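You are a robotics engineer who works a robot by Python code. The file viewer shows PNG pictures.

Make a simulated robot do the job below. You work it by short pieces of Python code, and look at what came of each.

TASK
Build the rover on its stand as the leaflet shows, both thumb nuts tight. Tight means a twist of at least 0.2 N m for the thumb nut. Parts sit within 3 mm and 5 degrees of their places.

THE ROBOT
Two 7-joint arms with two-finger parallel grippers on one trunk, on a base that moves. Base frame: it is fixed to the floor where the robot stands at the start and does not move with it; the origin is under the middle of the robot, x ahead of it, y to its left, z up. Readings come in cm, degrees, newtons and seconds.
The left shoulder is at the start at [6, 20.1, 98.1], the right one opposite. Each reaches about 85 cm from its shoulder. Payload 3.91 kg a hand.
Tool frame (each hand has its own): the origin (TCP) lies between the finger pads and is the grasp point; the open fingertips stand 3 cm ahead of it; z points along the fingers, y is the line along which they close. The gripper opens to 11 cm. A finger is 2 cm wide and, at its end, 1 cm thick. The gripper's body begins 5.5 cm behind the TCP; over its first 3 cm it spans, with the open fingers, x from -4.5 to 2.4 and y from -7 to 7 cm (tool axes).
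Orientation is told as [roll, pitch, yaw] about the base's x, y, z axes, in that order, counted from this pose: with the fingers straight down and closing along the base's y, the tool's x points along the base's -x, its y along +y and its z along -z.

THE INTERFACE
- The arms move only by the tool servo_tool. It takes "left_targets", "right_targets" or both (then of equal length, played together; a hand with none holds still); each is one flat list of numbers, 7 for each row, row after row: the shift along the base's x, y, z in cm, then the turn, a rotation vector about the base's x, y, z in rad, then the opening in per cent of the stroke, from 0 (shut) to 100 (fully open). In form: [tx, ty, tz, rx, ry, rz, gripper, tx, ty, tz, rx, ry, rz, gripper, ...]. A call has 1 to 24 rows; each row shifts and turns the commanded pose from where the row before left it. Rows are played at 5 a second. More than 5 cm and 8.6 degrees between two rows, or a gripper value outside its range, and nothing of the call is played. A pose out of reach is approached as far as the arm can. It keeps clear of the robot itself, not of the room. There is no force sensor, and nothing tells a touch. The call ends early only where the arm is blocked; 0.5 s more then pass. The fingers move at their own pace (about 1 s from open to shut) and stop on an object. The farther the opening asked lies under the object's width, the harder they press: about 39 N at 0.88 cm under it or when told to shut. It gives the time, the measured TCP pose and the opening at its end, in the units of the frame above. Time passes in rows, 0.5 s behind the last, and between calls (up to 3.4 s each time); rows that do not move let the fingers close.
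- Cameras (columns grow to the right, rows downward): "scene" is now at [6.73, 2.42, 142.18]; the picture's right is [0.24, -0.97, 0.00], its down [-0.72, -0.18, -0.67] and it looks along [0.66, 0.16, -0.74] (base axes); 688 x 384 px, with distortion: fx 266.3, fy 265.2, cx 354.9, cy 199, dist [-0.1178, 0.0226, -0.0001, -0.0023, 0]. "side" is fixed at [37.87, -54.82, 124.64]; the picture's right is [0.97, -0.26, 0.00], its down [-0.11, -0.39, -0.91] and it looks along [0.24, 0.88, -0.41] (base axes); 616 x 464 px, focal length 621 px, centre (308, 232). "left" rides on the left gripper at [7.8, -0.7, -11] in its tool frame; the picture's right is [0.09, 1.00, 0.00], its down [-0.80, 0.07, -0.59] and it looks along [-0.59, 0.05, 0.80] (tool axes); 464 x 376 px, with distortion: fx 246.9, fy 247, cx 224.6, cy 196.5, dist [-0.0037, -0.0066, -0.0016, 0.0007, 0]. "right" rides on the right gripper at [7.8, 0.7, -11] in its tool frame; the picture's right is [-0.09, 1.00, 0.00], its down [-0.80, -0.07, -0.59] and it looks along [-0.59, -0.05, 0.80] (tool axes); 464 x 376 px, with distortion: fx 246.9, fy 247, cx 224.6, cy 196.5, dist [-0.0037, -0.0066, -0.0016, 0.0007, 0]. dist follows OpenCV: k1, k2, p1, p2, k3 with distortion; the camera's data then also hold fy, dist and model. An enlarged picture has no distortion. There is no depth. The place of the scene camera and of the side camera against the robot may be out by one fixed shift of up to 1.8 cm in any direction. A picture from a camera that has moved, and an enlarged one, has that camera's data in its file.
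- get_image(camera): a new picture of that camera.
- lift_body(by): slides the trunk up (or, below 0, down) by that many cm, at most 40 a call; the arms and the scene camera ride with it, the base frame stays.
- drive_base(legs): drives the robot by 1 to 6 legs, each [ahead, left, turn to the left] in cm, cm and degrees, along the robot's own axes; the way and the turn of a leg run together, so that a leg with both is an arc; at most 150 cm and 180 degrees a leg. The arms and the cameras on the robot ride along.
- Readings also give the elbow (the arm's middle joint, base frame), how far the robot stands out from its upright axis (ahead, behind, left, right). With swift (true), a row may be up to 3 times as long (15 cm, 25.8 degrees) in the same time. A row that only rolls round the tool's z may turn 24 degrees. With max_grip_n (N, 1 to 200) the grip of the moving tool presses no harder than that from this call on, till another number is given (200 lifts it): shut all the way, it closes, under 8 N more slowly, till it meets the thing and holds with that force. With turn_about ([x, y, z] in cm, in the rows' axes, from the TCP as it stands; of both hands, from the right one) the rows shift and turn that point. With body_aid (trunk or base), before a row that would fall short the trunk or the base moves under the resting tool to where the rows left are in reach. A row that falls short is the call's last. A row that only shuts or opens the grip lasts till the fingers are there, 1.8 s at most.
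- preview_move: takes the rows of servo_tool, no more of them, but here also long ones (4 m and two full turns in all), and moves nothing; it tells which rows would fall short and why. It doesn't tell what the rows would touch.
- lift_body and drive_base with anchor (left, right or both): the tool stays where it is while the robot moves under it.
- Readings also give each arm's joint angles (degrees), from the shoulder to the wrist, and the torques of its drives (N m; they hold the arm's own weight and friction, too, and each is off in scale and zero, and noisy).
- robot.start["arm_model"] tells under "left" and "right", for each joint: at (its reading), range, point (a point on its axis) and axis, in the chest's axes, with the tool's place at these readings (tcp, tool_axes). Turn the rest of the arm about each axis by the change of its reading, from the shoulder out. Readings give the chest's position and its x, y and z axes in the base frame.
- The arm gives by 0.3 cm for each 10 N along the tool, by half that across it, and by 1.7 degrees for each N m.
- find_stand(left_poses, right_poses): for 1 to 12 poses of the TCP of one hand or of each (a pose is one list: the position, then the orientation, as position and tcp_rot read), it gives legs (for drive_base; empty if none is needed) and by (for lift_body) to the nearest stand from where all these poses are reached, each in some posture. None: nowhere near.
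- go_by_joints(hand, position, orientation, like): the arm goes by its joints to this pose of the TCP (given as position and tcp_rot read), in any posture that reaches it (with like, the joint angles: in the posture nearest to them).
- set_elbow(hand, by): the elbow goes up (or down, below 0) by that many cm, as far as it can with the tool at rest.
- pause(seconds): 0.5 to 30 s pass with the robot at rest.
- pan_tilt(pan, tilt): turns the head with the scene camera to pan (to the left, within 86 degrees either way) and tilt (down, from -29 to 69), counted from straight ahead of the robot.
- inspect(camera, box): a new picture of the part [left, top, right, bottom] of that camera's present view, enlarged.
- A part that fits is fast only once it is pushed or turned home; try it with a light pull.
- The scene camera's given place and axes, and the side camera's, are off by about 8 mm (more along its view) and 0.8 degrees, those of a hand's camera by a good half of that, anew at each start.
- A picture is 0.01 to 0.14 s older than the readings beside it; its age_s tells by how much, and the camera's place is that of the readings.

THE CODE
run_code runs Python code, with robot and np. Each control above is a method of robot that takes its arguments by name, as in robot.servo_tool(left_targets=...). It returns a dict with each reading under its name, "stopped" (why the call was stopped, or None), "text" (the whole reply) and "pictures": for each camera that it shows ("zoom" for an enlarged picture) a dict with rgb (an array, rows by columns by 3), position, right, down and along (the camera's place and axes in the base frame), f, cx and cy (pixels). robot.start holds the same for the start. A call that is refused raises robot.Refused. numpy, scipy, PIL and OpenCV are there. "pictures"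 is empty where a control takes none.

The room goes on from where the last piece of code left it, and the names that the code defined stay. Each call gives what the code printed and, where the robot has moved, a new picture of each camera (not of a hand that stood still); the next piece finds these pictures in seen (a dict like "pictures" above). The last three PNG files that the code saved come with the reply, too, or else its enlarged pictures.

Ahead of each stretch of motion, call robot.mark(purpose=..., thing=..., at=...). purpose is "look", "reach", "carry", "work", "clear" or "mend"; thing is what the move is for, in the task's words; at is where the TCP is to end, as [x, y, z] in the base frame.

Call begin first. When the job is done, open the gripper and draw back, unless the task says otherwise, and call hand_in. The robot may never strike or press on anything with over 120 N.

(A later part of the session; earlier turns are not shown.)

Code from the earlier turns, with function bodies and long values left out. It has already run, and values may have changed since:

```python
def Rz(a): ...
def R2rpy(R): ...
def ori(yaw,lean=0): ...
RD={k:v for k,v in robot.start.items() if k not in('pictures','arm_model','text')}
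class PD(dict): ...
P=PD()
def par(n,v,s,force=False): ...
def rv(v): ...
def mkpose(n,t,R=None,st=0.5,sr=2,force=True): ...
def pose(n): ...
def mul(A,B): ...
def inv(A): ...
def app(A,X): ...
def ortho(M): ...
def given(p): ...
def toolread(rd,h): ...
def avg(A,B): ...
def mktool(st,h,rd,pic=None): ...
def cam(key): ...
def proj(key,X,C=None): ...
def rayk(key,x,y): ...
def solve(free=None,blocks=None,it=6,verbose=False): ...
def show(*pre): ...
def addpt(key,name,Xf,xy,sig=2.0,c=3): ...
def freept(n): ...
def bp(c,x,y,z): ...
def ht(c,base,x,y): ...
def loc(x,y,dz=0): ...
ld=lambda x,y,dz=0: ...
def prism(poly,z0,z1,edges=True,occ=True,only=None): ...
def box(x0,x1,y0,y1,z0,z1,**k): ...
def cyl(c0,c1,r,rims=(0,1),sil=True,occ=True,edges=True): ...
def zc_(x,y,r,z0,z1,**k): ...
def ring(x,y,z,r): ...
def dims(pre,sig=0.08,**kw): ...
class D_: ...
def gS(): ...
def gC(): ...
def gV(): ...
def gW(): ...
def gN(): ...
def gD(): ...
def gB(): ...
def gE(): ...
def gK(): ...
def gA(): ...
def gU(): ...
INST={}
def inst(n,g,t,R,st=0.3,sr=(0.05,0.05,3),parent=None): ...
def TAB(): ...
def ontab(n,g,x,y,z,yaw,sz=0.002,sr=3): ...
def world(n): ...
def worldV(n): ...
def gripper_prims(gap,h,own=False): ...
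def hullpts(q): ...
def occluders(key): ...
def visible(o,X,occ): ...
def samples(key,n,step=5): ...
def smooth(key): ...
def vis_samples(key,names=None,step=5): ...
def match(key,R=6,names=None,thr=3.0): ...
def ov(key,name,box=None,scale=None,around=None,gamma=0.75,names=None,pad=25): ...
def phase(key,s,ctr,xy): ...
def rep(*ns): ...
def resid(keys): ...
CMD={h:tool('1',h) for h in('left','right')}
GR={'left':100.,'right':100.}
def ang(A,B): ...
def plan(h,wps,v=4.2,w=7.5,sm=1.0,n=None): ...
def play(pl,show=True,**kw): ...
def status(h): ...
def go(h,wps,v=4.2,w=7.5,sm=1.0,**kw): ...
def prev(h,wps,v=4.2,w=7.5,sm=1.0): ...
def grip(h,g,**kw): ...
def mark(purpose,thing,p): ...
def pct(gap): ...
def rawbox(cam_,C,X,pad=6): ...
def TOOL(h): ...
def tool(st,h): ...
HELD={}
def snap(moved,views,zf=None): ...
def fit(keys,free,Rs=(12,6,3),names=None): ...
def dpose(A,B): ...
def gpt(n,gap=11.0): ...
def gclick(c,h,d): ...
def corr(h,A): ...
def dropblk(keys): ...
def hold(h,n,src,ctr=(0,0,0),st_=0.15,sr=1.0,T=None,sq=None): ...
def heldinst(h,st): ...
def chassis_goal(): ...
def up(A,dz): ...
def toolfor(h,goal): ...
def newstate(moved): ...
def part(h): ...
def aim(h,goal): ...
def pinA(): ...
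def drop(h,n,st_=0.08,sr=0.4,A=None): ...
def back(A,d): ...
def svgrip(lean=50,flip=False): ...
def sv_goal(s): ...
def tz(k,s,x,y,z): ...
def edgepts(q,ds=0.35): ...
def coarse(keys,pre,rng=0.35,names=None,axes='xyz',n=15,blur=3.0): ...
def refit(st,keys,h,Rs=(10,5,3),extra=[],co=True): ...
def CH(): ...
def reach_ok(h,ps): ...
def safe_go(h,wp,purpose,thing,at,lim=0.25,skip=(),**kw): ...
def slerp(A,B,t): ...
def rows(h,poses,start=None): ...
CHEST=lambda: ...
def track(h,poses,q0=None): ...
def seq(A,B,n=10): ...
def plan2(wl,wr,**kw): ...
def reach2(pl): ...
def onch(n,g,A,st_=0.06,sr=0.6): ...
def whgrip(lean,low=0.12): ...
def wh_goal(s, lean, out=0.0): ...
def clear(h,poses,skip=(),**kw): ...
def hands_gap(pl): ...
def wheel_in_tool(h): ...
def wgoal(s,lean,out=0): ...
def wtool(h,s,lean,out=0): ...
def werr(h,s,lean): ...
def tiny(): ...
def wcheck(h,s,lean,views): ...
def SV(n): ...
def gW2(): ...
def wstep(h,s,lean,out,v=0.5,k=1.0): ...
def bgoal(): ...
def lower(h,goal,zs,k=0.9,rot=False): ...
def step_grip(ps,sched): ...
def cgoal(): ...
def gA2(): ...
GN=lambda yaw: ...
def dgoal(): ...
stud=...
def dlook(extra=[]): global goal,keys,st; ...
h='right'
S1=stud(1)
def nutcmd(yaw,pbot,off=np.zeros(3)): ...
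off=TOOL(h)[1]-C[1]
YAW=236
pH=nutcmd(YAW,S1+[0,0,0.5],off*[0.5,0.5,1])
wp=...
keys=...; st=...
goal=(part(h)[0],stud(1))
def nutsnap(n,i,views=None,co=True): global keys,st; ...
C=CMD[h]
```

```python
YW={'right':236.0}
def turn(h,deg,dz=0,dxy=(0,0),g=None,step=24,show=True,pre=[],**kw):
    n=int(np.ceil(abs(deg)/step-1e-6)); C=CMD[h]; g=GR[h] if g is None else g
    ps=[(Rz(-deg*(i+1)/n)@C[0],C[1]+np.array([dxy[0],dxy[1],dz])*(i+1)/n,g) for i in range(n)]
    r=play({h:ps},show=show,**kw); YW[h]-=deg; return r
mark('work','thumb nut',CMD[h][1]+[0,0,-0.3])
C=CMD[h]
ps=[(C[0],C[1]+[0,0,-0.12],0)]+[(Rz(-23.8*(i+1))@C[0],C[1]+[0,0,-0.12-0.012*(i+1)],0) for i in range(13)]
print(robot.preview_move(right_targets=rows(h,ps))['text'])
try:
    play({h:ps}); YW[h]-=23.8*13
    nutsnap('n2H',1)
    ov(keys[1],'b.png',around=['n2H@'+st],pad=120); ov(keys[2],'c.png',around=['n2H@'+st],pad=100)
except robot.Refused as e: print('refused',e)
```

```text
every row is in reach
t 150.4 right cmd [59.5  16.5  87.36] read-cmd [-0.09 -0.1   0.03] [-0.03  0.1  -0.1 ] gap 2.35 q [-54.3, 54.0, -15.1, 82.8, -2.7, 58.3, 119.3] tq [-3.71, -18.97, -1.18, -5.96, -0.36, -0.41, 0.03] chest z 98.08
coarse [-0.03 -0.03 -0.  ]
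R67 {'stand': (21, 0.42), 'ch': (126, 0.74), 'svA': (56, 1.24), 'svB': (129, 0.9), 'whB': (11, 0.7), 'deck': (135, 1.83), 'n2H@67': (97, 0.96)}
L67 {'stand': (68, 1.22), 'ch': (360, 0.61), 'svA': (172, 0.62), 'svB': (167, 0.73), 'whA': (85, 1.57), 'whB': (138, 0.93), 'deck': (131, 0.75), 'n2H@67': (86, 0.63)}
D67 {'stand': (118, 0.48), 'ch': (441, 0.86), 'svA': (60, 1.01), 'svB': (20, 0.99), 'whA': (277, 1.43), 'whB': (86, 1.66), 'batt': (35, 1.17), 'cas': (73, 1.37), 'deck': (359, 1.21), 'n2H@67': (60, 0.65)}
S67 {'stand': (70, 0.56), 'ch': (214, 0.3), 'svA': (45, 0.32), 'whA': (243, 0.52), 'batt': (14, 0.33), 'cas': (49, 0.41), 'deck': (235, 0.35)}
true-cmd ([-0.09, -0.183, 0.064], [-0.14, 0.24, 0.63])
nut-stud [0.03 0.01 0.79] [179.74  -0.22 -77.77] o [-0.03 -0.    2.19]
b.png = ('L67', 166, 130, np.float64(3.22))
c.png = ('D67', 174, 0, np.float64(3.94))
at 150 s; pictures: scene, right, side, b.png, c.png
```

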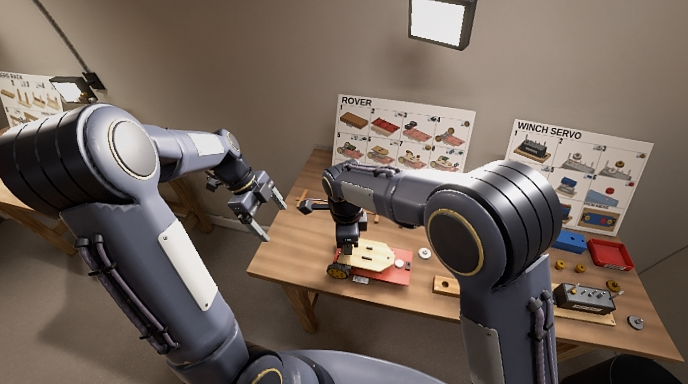

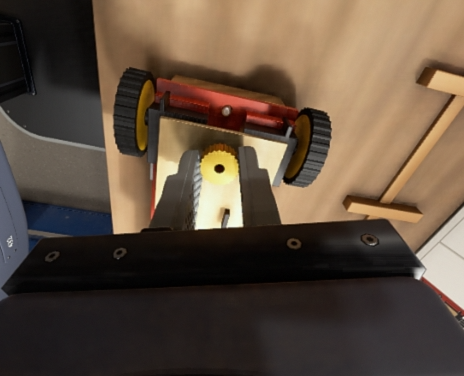

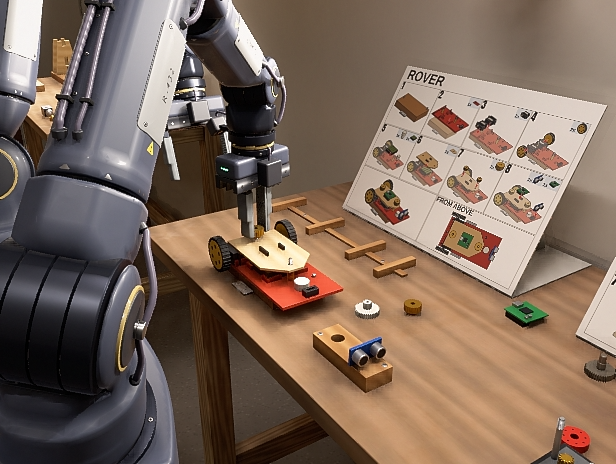

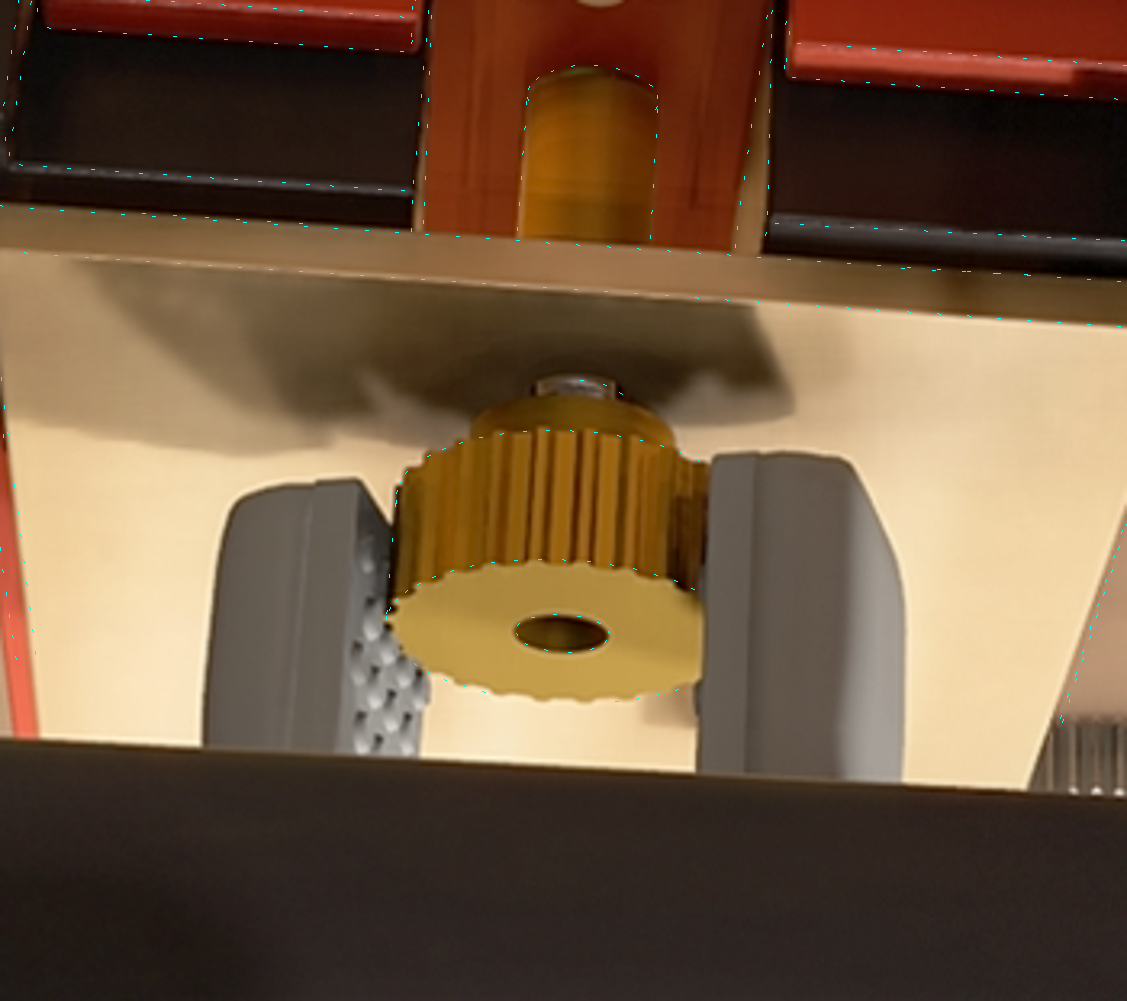

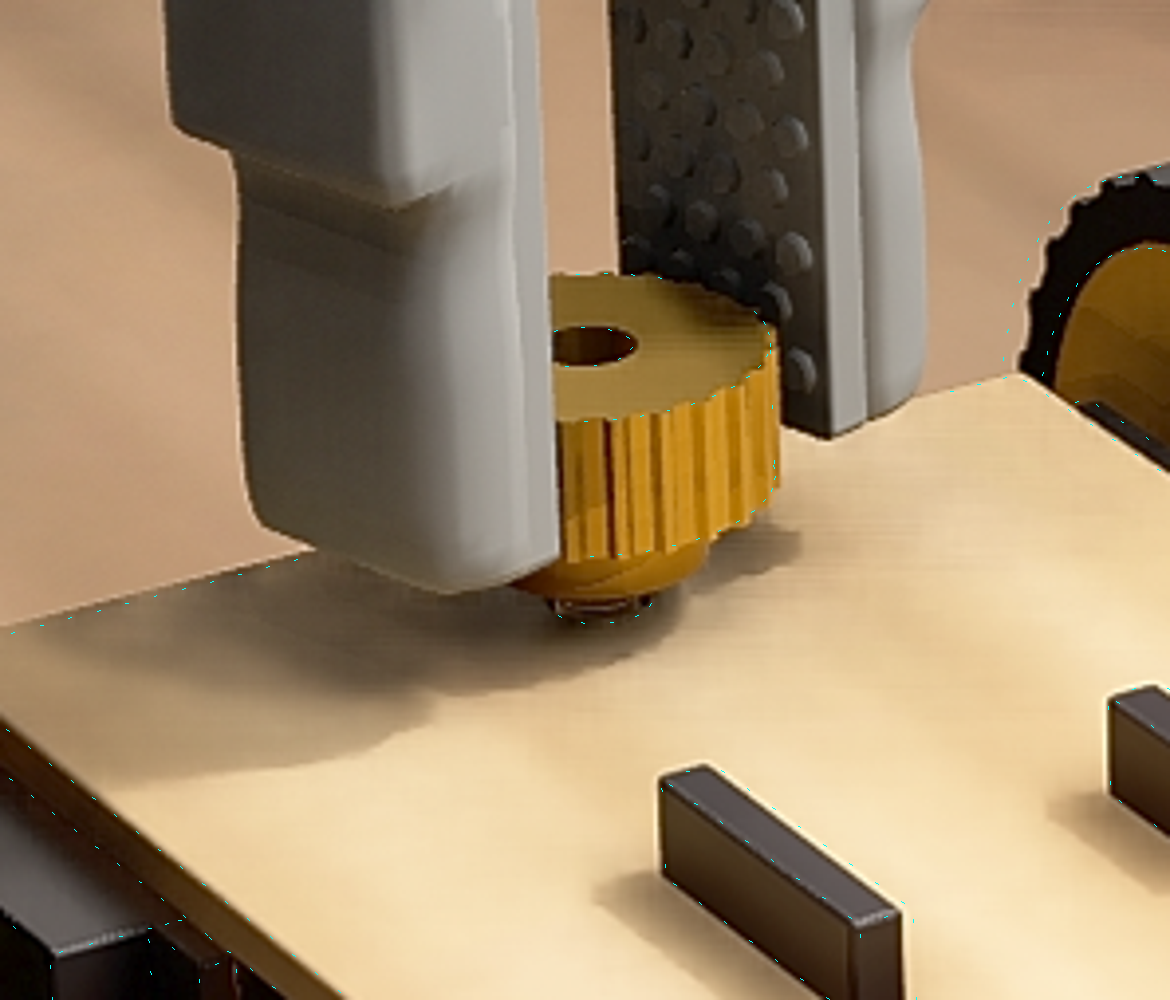

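```python
print(RD["right joints allow a turn about the tool's z of"], RD['right_elbow'])
refit(st,keys,h,extra=['o_n2H.x','o_n2H.z','o_ch.'] if 'o_ch.x' in P else ['o_n2H.x','o_n2H.z'],co=False)
print('nut-stud',part(h)[1]-stud(1),CH()[1],R2rpy(CH()[0]))
turn(h,44,dz=-0.18)
nutsnap('n2H',1)
print(RD["right joints allow a turn about the tool's z of"], RD['right_elbow'])
ov(keys[1],'b.png',around=['n2H@'+st],pad=120); ov(keys[2],'c.png',around=['n2H@'+st],pad=100)
```

```text
[90.0, -330.0] [39.64, 9.4, 124.27]
R67 {'stand': (22, 0.77), 'ch': (136, 0.4), 'svA': (59, 1.45), 'svB': (134, 1.27), 'whB': (12, 0.64), 'deck': (140, 0.95), 'n2H@67': (95, 0.82)}
L67 {'stand': (67, 0.75), 'ch': (356, 0.43), 'svA': (172, 0.53), 'svB': (165, 0.8), 'whA': (92, 1.04), 'whB': (154, 1.45), 'deck': (131, 0.64), 'n2H@67': (85, 0.48)}
D67 {'stand': (117, 0.48), 'ch': (504, 0.37), 'svA': (61, 0.67), 'svB': (21, 0.51), 'whA': (282, 0.46), 'whB': (94, 0.8), 'batt': (34, 0.75), 'cas': (86, 0.68), 'deck': (363, 0.58), 'n2H@67': (61, 0.32)}
S67 {'stand': (74, 0.21), 'ch': (212, 0.34), 'svA': (45, 0.47), 'whA': (243, 0.38), 'batt': (14, 0.32), 'cas': (49, 0.4), 'deck': (238, 0.36), 'n2H@67': (3, 0.49)}
true-cmd ([-0.059, -0.195, 0.087], [-0.15, 0.22, 0.45])
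nut-stud [ 0.02 -0.01  0.78] [59.49  9.61 80.94] [ 179.83    0.09 -179.55]
t 151.2 right cmd [59.5  16.5  87.18] read-cmd [-0.09 -0.09  0.2 ] [-0.13 -0.04 -0.1 ] gap 2.35 q [-60.2, 55.8, -24.7, 82.8, 6.6, 58.4, 156.7] tq [-4.01, -15.65, -1.0, -4.69, 0.08, -0.22, 0.02] chest z 98.1
coarse [-0.03 -0.12  0.1 ]
R68 {'stand': (74, 0.57), 'ch': (288, 0.85), 'svA': (100, 0.73), 'svB': (109, 0.48), 'whB': (53, 1.22), 'deck': (240, 0.85), 'n2H@68': (98, 0.7)}
L68 {'stand': (68, 0.5), 'ch': (357, 0.46), 'svA': (172, 0.58), 'svB': (167, 0.69), 'whA': (98, 0.8), 'whB': (149, 1.38), 'deck': (132, 0.47), 'n2H@68': (77, 0.47)}
D68 {'stand': (121, 0.48), 'ch': (510, 0.41), 'svA': (63, 0.79), 'svB': (21, 0.71), 'whA': (285, 0.4), 'whB': (92, 0.9), 'batt': (39, 0.94), 'cas': (86, 0.65), 'deck': (363, 0.78), 'n2H@68': (88, 0.52)}
S68 {'stand': (79, 0.36), 'ch': (128, 0.35), 'svA': (45, 0.52), 'whA': (244, 0.3), 'batt': (14, 0.45), 'deck': (143, 0.44), 'n2H@68': (14, 0.42)}
true-cmd ([-0.052, -0.235, 0.2], [-0.05, 0.23, 0.44])
nut-stud [ 0.01 -0.01  0.77] [ 179.84   -0.3  -121.96] o [-0.01 -0.    2.16]
[50.0, -360.0] [37.0, 10.71, 124.13]
b.png = ('L68', 160, 131, np.float64(3.22))
c.png = ('D68', 174, 0, np.float64(3.93))
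at 151 s; pictures: scene, right, side, b.png, c.png
```

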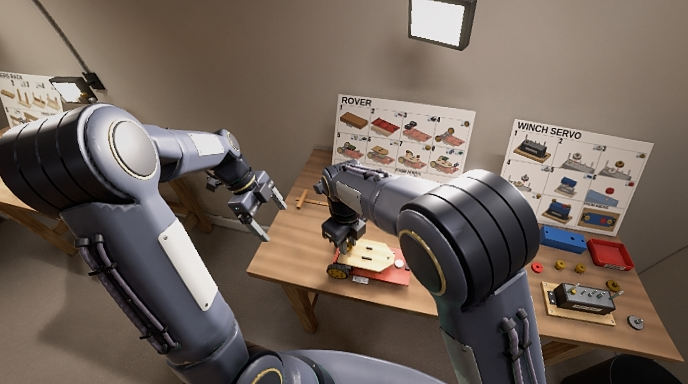

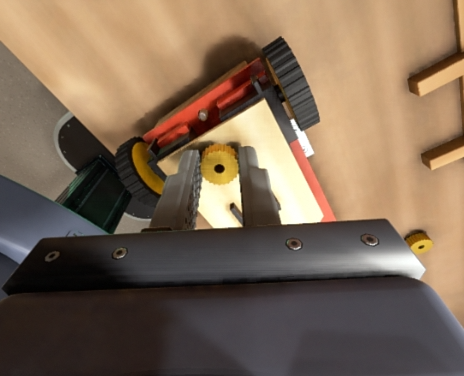

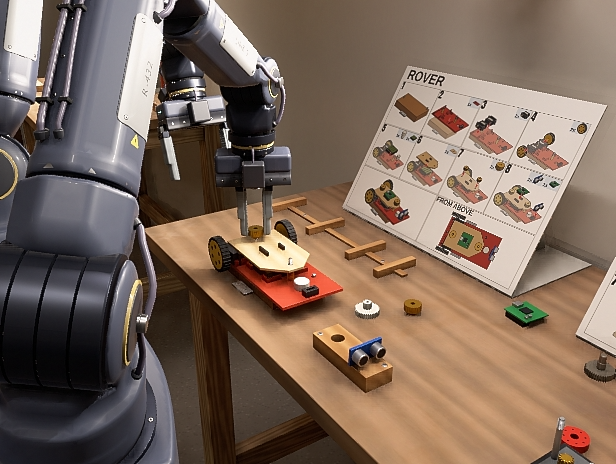

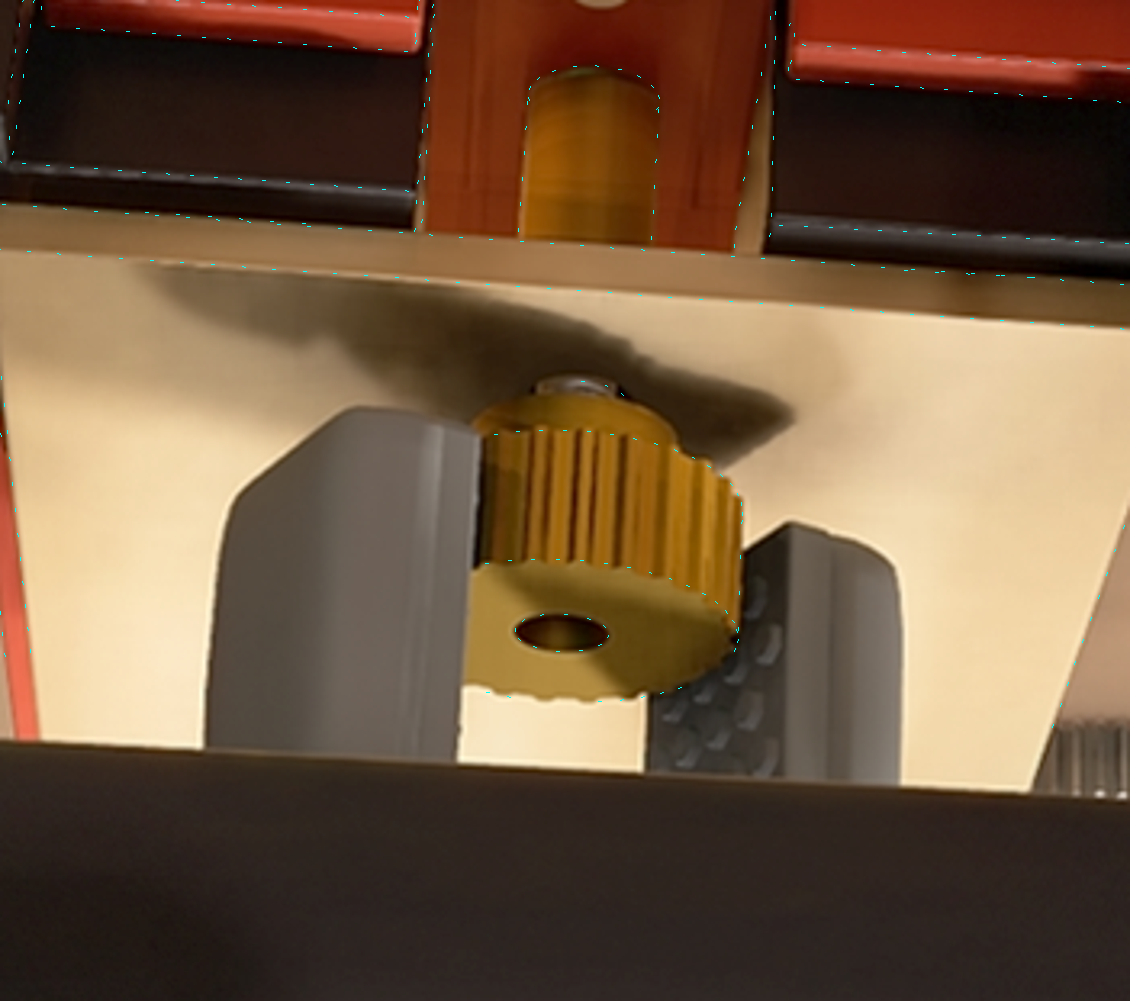

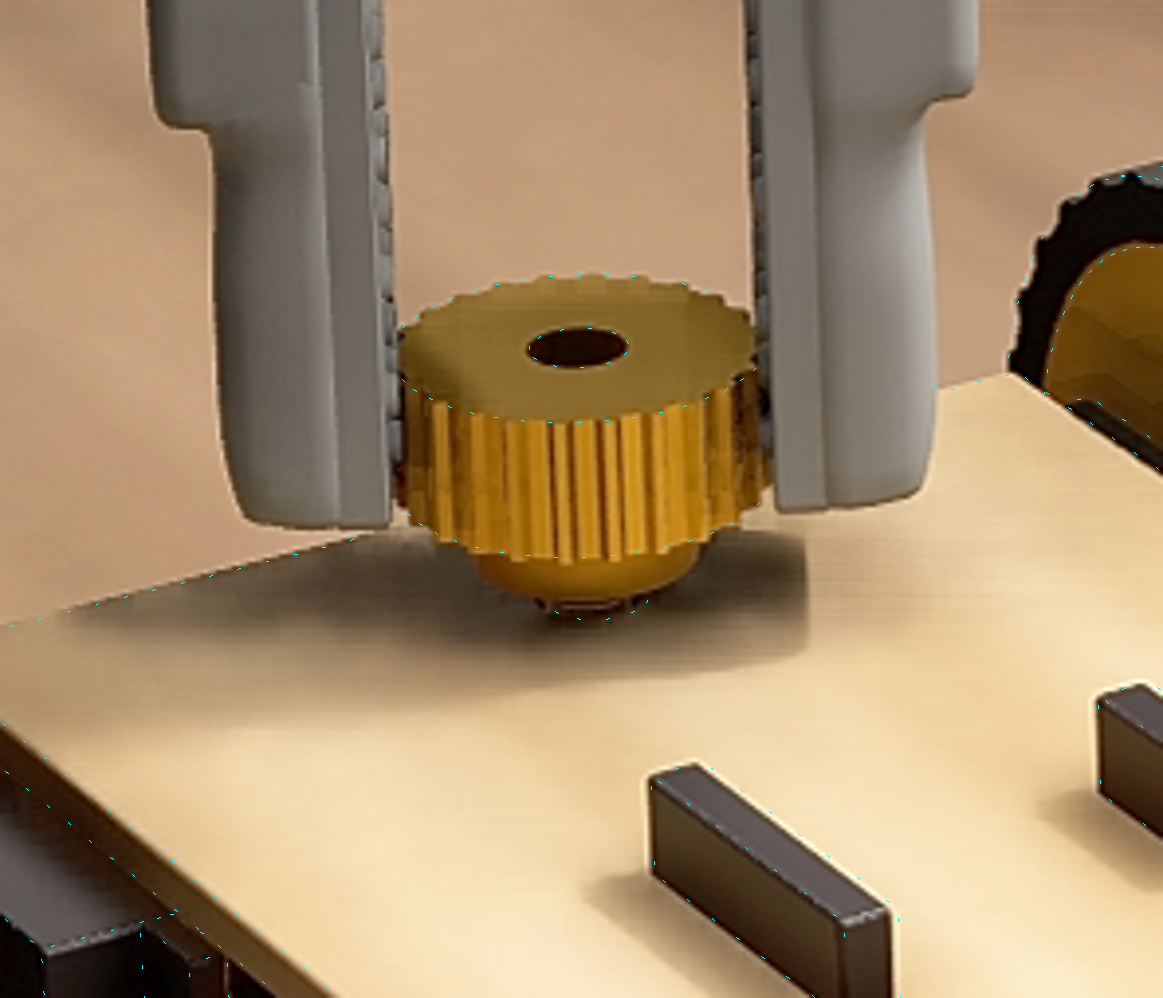

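```python
A=part(h); del HELD[h]; onch('nutA','nut',(CH()[0]@np.eye(3) if False else A[0],A[1]))
print([k for k in P if 'nutA' in k])
def nsnap(n,i,show=True):
    global st,keys
    st,keys=snap(['right'],{'right':[n,'deck'],'left':['ch','whA','whB','deck',n],'side':['ch','whA','whB',n],'scene':['ch','whA','whB',n]})
    refit(st,keys,h,extra=['o_%s.x'%n,'o_%s.y'%n,'o_%s.z'%n,'o_ch.'])
    N=INST[n]['pose'](); T=TOOL(h)
    print('nut-stud',(N[1]-stud(i)).round(3),'nut in tool',app(inv(T),N[1]).round(3),'ch',CH()[1],R2rpy(CH()[0]))
    return N,T
mark('work','thumb nut',CMD[h][1]+[0,0,-0.1])
C=CMD[h]; g=pct(3.7); n=15; deg=345
ps=[(C[0],C[1],g)]+[(Rz(deg*(i+1)/n)@C[0],C[1]+np.array([0,-0.04,0.1])*(i+1)/n,g) for i in range(n)]
play({h:ps}); YW[h]+=deg
N,T=nsnap('nutA',1)
print(RD["right joints allow a turn about the tool's z of"], RD['right_elbow'])
ov(keys[0],'a.png',around=['nutA'],pad=140);ov(keys[1],'b.png',around=['nutA'],pad=120); ov(keys[2],'c.png',around=['nutA'],pad=100)
```

```text
['o_nutA.x', 'o_nutA.a', 'o_nutA.y', 'o_nutA.b', 'o_nutA.z', 'o_nutA.c']
t 155.2 right cmd [59.5  16.46 87.28] read-cmd [-0.09 -0.08  0.12] [-0.36  0.05  0.1 ] gap 3.77 q [-16.9, 63.8, 47.5, 82.8, -56.6, 76.9, -147.8] tq [-5.0, -16.97, 5.44, -3.07, -0.07, -0.06, -0.03] chest z 98.21
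coarse [-0.18 -0.26 -0.03]
R69 {'stand': (95, 1.37), 'ch': (225, 1.51), 'svA': (25, 0.38), 'svB': (104, 1.06), 'whA': (4, 1.45), 'whB': (26, 0.71), 'deck': (228, 1.08), 'nutA': (95, 1.38)}
L69 {'stand': (70, 0.54), 'ch': (357, 0.43), 'svA': (170, 0.48), 'svB': (168, 0.72), 'whA': (92, 1.11), 'whB': (147, 1.39), 'deck': (132, 0.52), 'nutA': (89, 0.49)}
D69 {'stand': (123, 0.51), 'ch': (511, 0.41), 'svA': (64, 0.66), 'svB': (20, 0.17), 'whA': (238, 0.45), 'whB': (77, 0.99), 'batt': (38, 0.85), 'cas': (86, 0.66), 'deck': (365, 0.57), 'nutA': (116, 0.49)}
S69 {'stand': (80, 0.37), 'ch': (227, 0.38), 'svA': (42, 0.51), 'whA': (242, 0.42), 'batt': (14, 0.43), 'cas': (49, 0.5), 'deck': (249, 0.37), 'nutA': (31, 0.63)}
true-cmd ([-0.154, -0.271, 0.084], [-0.5, -0.04, -0.38])
nut-stud [0.01 0.01 0.77] nut in tool [ 0.14 -0.02  2.15] ch [59.49  9.63 80.93] [ 179.83    0.06 -179.47]
[360.0, -30.0] [55.48, 2.87, 115.23]
a.png = ('R69', 98, 210, np.float64(1.88))
b.png = ('L69', 161, 132, np.float64(3.21))
c.png = ('D69', 173, 0, np.float64(3.94))
at 155 s; pictures: scene, right, side, a.png, b.png, c.png
```

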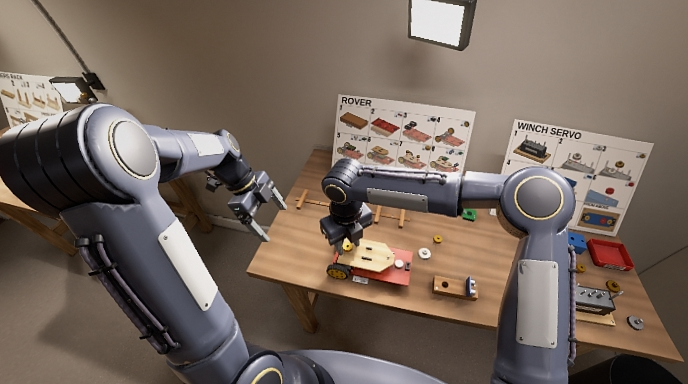

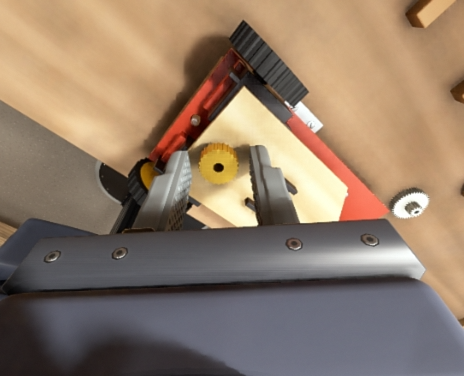

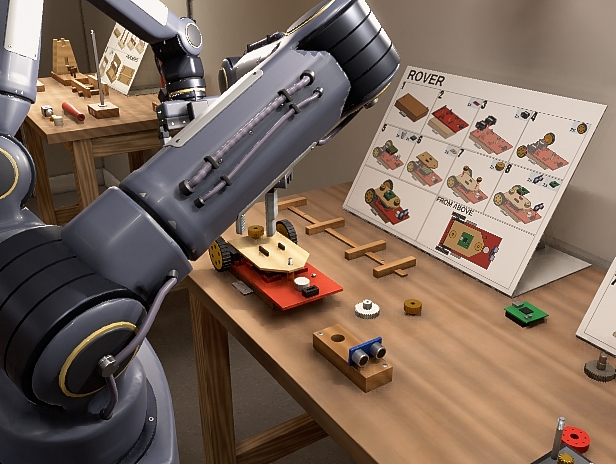

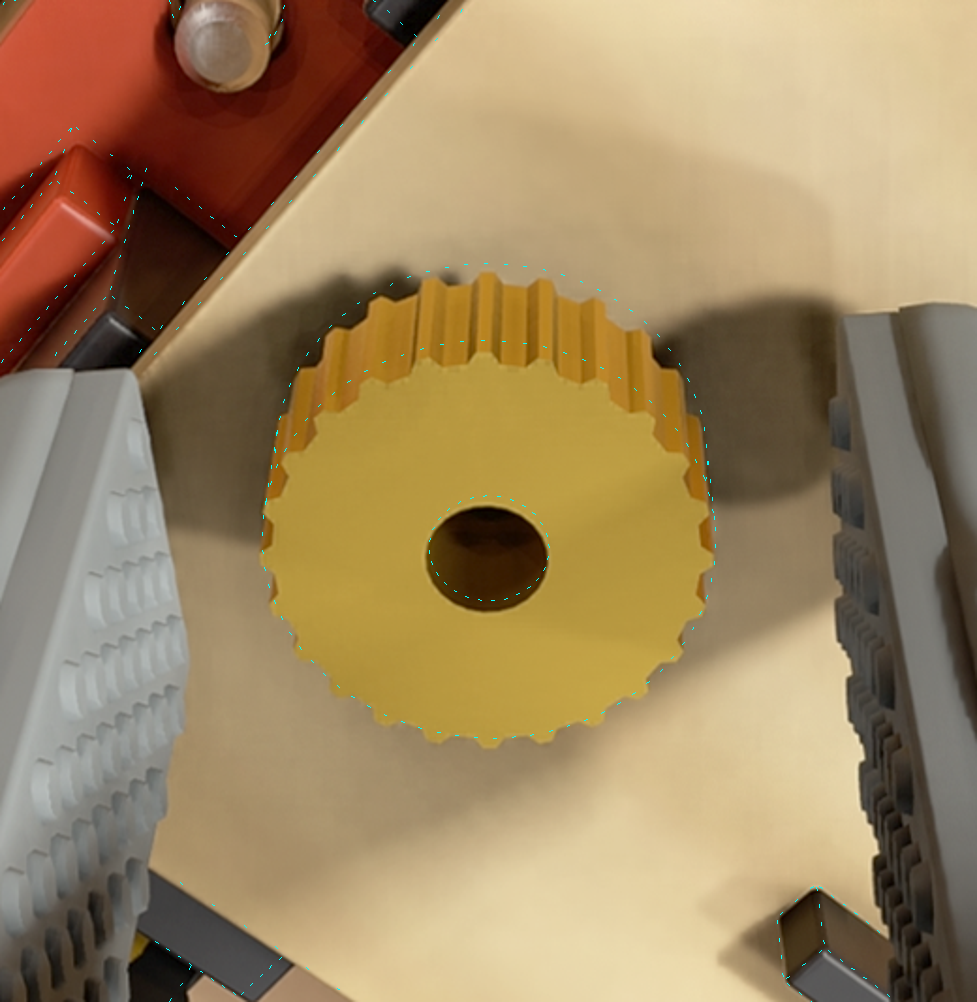

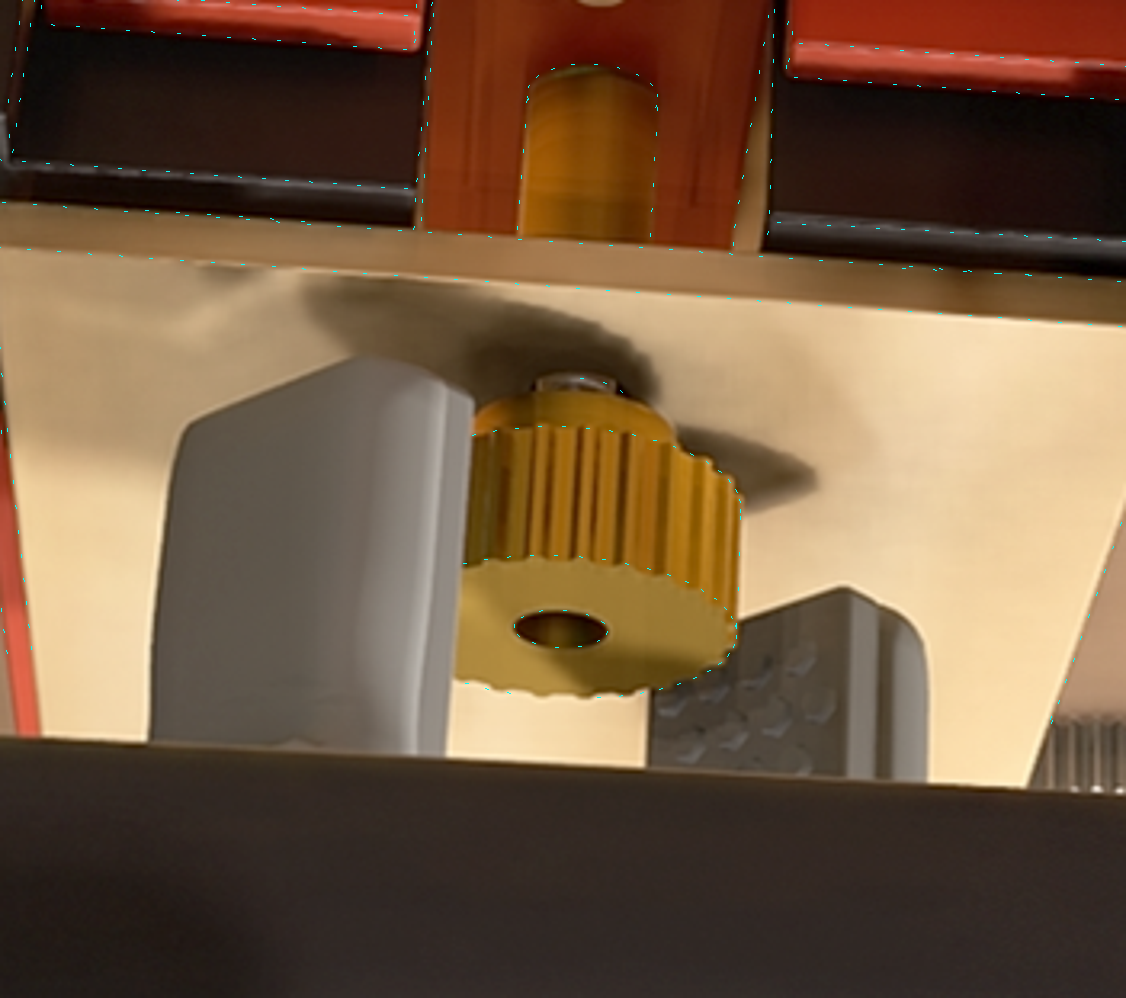

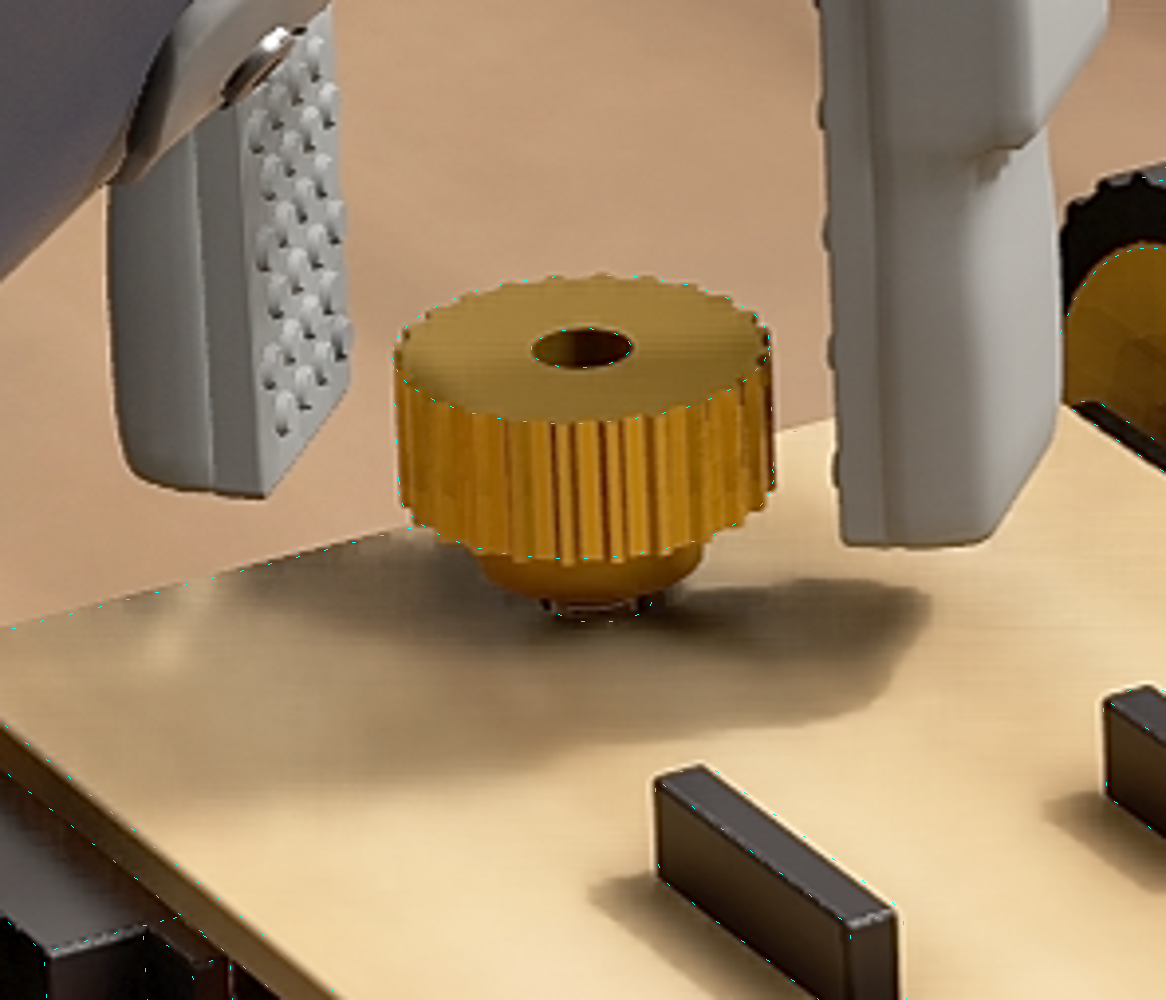

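```python
C=CMD[h]; n=15; deg=352
ps=[(C[0],C[1],0)]+[(Rz(-deg*(i+1)/n)@C[0],C[1]+np.array([0.0,0.0,-0.08-0.12*(i+1)/n]),0) for i in range(n)]
play({h:ps}); YW[h]-=deg
N,T=nsnap('nutA',1)
print(RD["right joints allow a turn about the tool's z of"], RD['right_elbow'])
ov(keys[0],'a.png',around=['nutA'],pad=140);ov(keys[1],'b.png',around=['nutA'],pad=120); ov(keys[2],'c.png',around=['nutA'],pad=100)
```

```text
t 159.7 right cmd [59.5  16.46 87.08] read-cmd [ 0.02 -0.28  0.08] [-0.11  0.2  -0.2 ] gap 2.36 q [-61.1, 56.4, -26.6, 82.9, 8.6, 58.6, 162.3] tq [-3.37, -16.89, -2.51, -4.58, -0.35, -0.25, 0.07] chest z 98.04
coarse [-0.1   0.07  0.11]
R70 {'stand': (120, 0.95), 'ch': (340, 1.01), 'svA': (114, 0.54), 'svB': (206, 0.91), 'whB': (85, 2.48), 'deck': (265, 1.29), 'nutA': (114, 0.87)}
L70 {'stand': (68, 1.05), 'ch': (358, 0.42), 'svA': (169, 0.52), 'svB': (165, 0.73), 'whA': (89, 1.2), 'whB': (152, 1.36), 'deck': (127, 0.49), 'nutA': (76, 0.46)}
D70 {'stand': (120, 0.48), 'ch': (504, 0.35), 'svA': (62, 0.58), 'svB': (20, 0.14), 'whA': (283, 0.55), 'whB': (93, 0.99), 'batt': (41, 0.74), 'cas': (86, 0.6), 'deck': (362, 0.57), 'nutA': (83, 0.43)}
S70 {'stand': (81, 0.23), 'ch': (123, 0.35), 'svA': (45, 0.53), 'whA': (244, 0.32), 'batt': (14, 0.35), 'deck': (139, 0.38), 'nutA': (22, 0.38)}
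true-cmd ([-0.022, -0.241, 0.177], [-0.09, 0.44, 0.15])
nut-stud [ 0.03 -0.01  0.67] nut in tool [-0.02 -0.01  2.14] ch [59.49  9.56 80.93] [ 179.83    0.07 -179.46]
[40.0, -360.0] [36.79, 11.26, 124.47]
a.png = ('R70', 148, 202, np.float64(1.89))
b.png = ('L70', 163, 130, np.float64(3.19))
c.png = ('D70', 176, 0, np.float64(3.87))
at 160 s; pictures: scene, right, side, a.png, b.png, c.png
```

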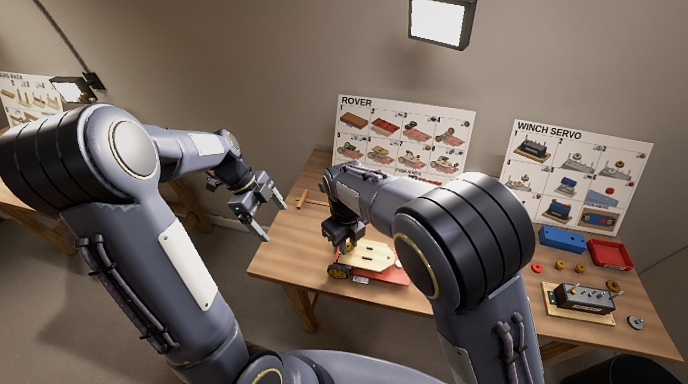

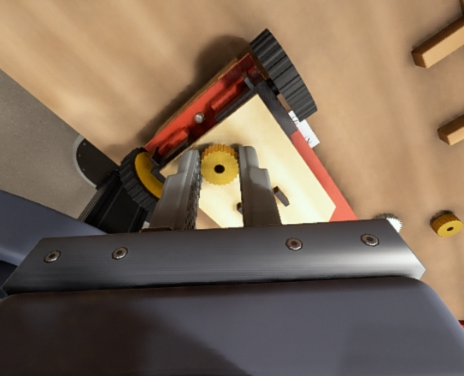

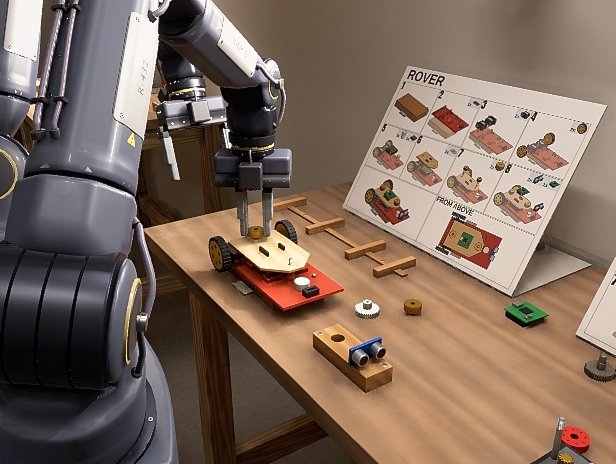

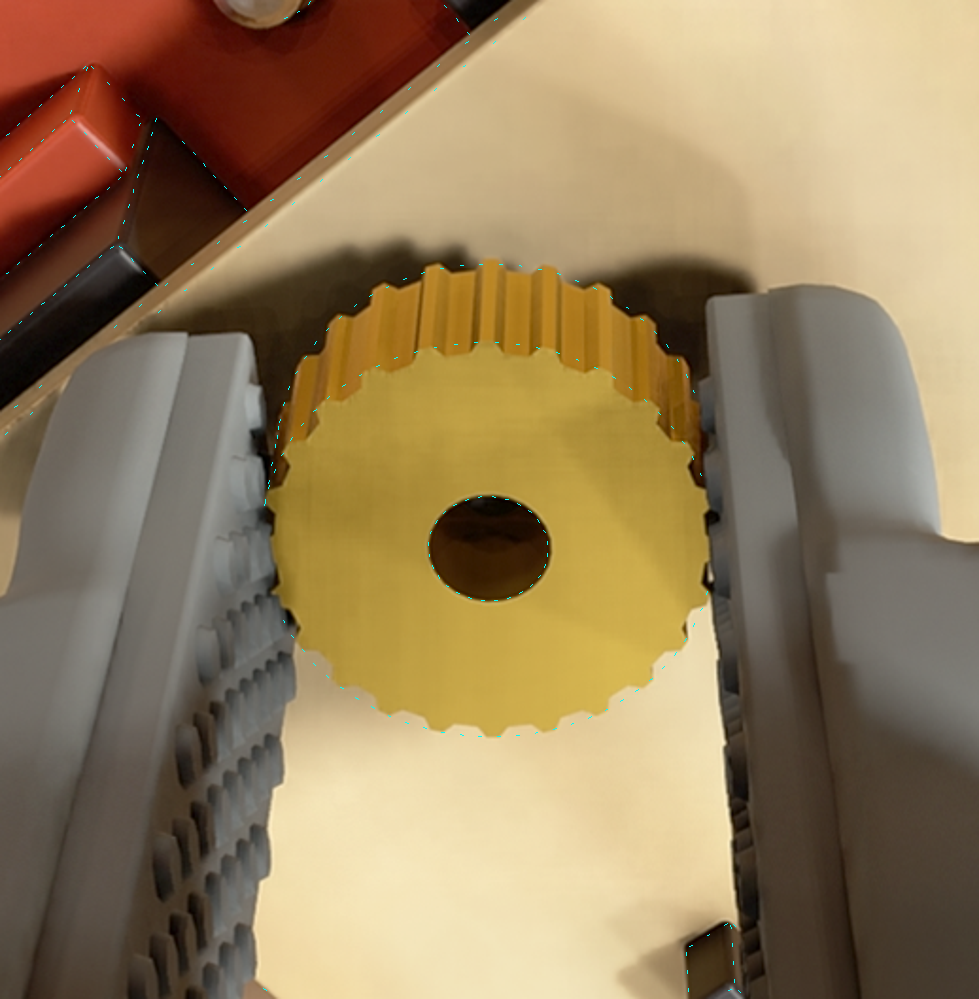

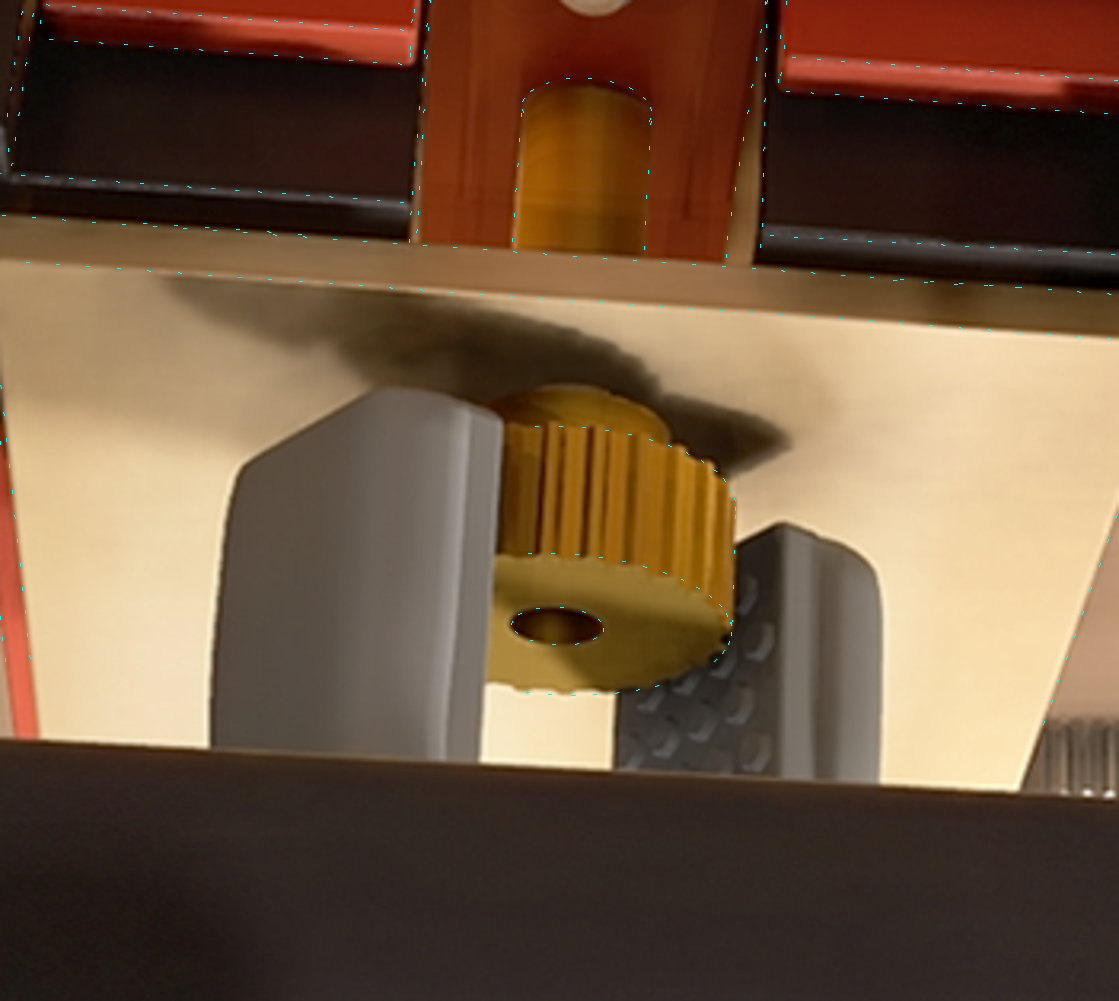

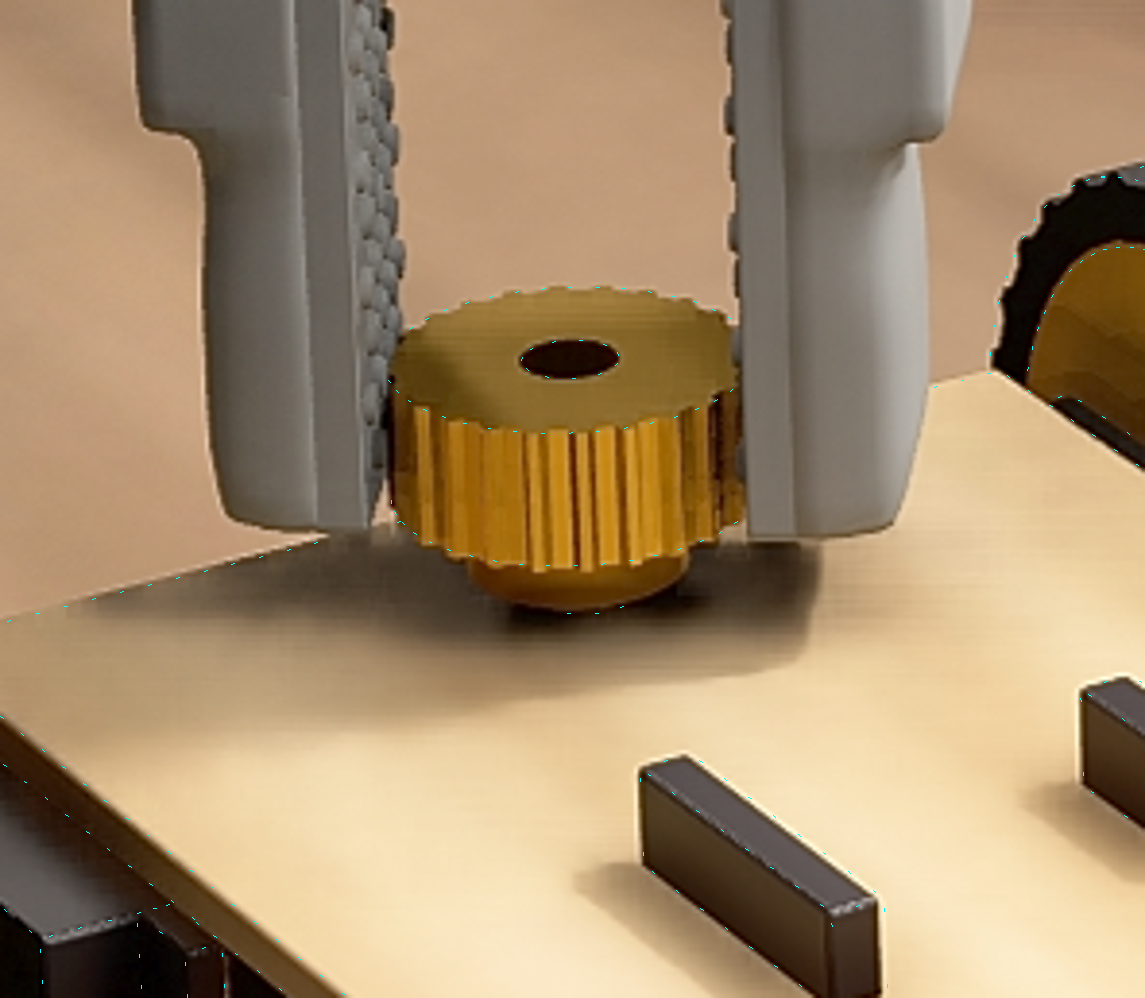

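```python
print('deck z in chassis',app(inv(CH()),INST['deck']['pose']()[1]))
def unwind(deg,dz=0.0,dxy=(0,0)):
    C=CMD[h]; g=pct(3.6); n=int(np.ceil(deg/23.8))
    play({h:[(C[0],C[1],g)]+[(Rz(deg*(i+1)/n)@C[0],C[1]+np.array([dxy[0],dxy[1],dz])*(i+1)/n,g) for i in range(n)]}); YW[h]+=deg
def screw(deg,close=True,dz=None,show=True,step=23.8,**kw):
    C=CMD[h]; n=int(np.ceil(deg/step)); dz=-0.1*deg/360 if dz is None else dz
    play({h:([(C[0],C[1],0)] if close else [])+[(Rz(-deg*(i+1)/n)@C[0],C[1]+np.array([0,0,dz*(i+1)/n]),0) for i in range(n)]},show=show,**kw); YW[h]-=deg
mark('work','thumb nut',CMD[h][1]+[0,0,-0.1])
unwind(355,dz=0.03); screw(355)
N,T=nsnap('nutA',1)
ov(keys[1],'b.png',around=['nutA'],pad=120); ov(keys[2],'c.png',around=['nutA'],pad=100)
```

```text
deck z in chassis [0.02 1.39 2.49]
t 163.9 right cmd [59.5  16.46 87.11] read-cmd [-0.08 -0.22 -0.01] [-0.36  0.03  0.3 ] gap 3.59 q [-16.6, 64.4, 47.9, 82.8, -57.2, 77.0, -150.6] tq [-4.56, -16.69, 5.27, -2.99, -0.14, 0.0, -0.02] chest z 98.24
t 168.4 right cmd [59.5  16.46 87.01] read-cmd [-0.09 -0.31 -0.03] [ 0.03  0.22 -0.3 ] gap 2.35 q [-61.5, 56.6, -27.3, 83.1, 9.5, 58.1, 161.9] tq [-3.85, -16.88, -2.25, -5.08, -0.15, -0.16, 0.0] chest z 97.94
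coarse [-0.02 -0.03  0.15]
R71 {'stand': (85, 0.91), 'ch': (247, 1.02), 'svA': (95, 0.99), 'svB': (138, 1.19), 'whB': (77, 0.94), 'deck': (144, 1.02), 'nutA': (105, 1.51)}
L71 {'stand': (68, 1.1), 'ch': (355, 0.4), 'svA': (170, 0.45), 'svB': (166, 0.72), 'whA': (95, 0.94), 'whB': (147, 1.23), 'deck': (128, 0.38), 'nutA': (75, 0.45)}
D71 {'stand': (123, 0.5), 'ch': (509, 0.38), 'svA': (63, 0.61), 'svB': (20, 0.21), 'whA': (279, 0.49), 'whB': (92, 1.02), 'batt': (39, 0.98), 'cas': (86, 0.63), 'deck': (352, 0.67), 'nutA': (83, 0.63)}
S71 {'stand': (78, 0.31), 'ch': (116, 0.23), 'svA': (45, 0.59), 'whA': (243, 0.32), 'batt': (14, 0.31), 'deck': (131, 0.39), 'nutA': (22, 0.61)}
true-cmd ([-0.029, -0.214, 0.13], [-0.11, 0.01, 0.16])
nut-stud [ 0.01 -0.03  0.58] nut in tool [-0.03 -0.    2.12] ch [59.5   9.59 80.93] [ 179.88    0.03 -179.47]
b.png = ('L71', 162, 124, np.float64(3.15))
c.png = ('D71', 174, 0, np.float64(3.84))
at 168 s; pictures: scene, side, b.png, c.png
```

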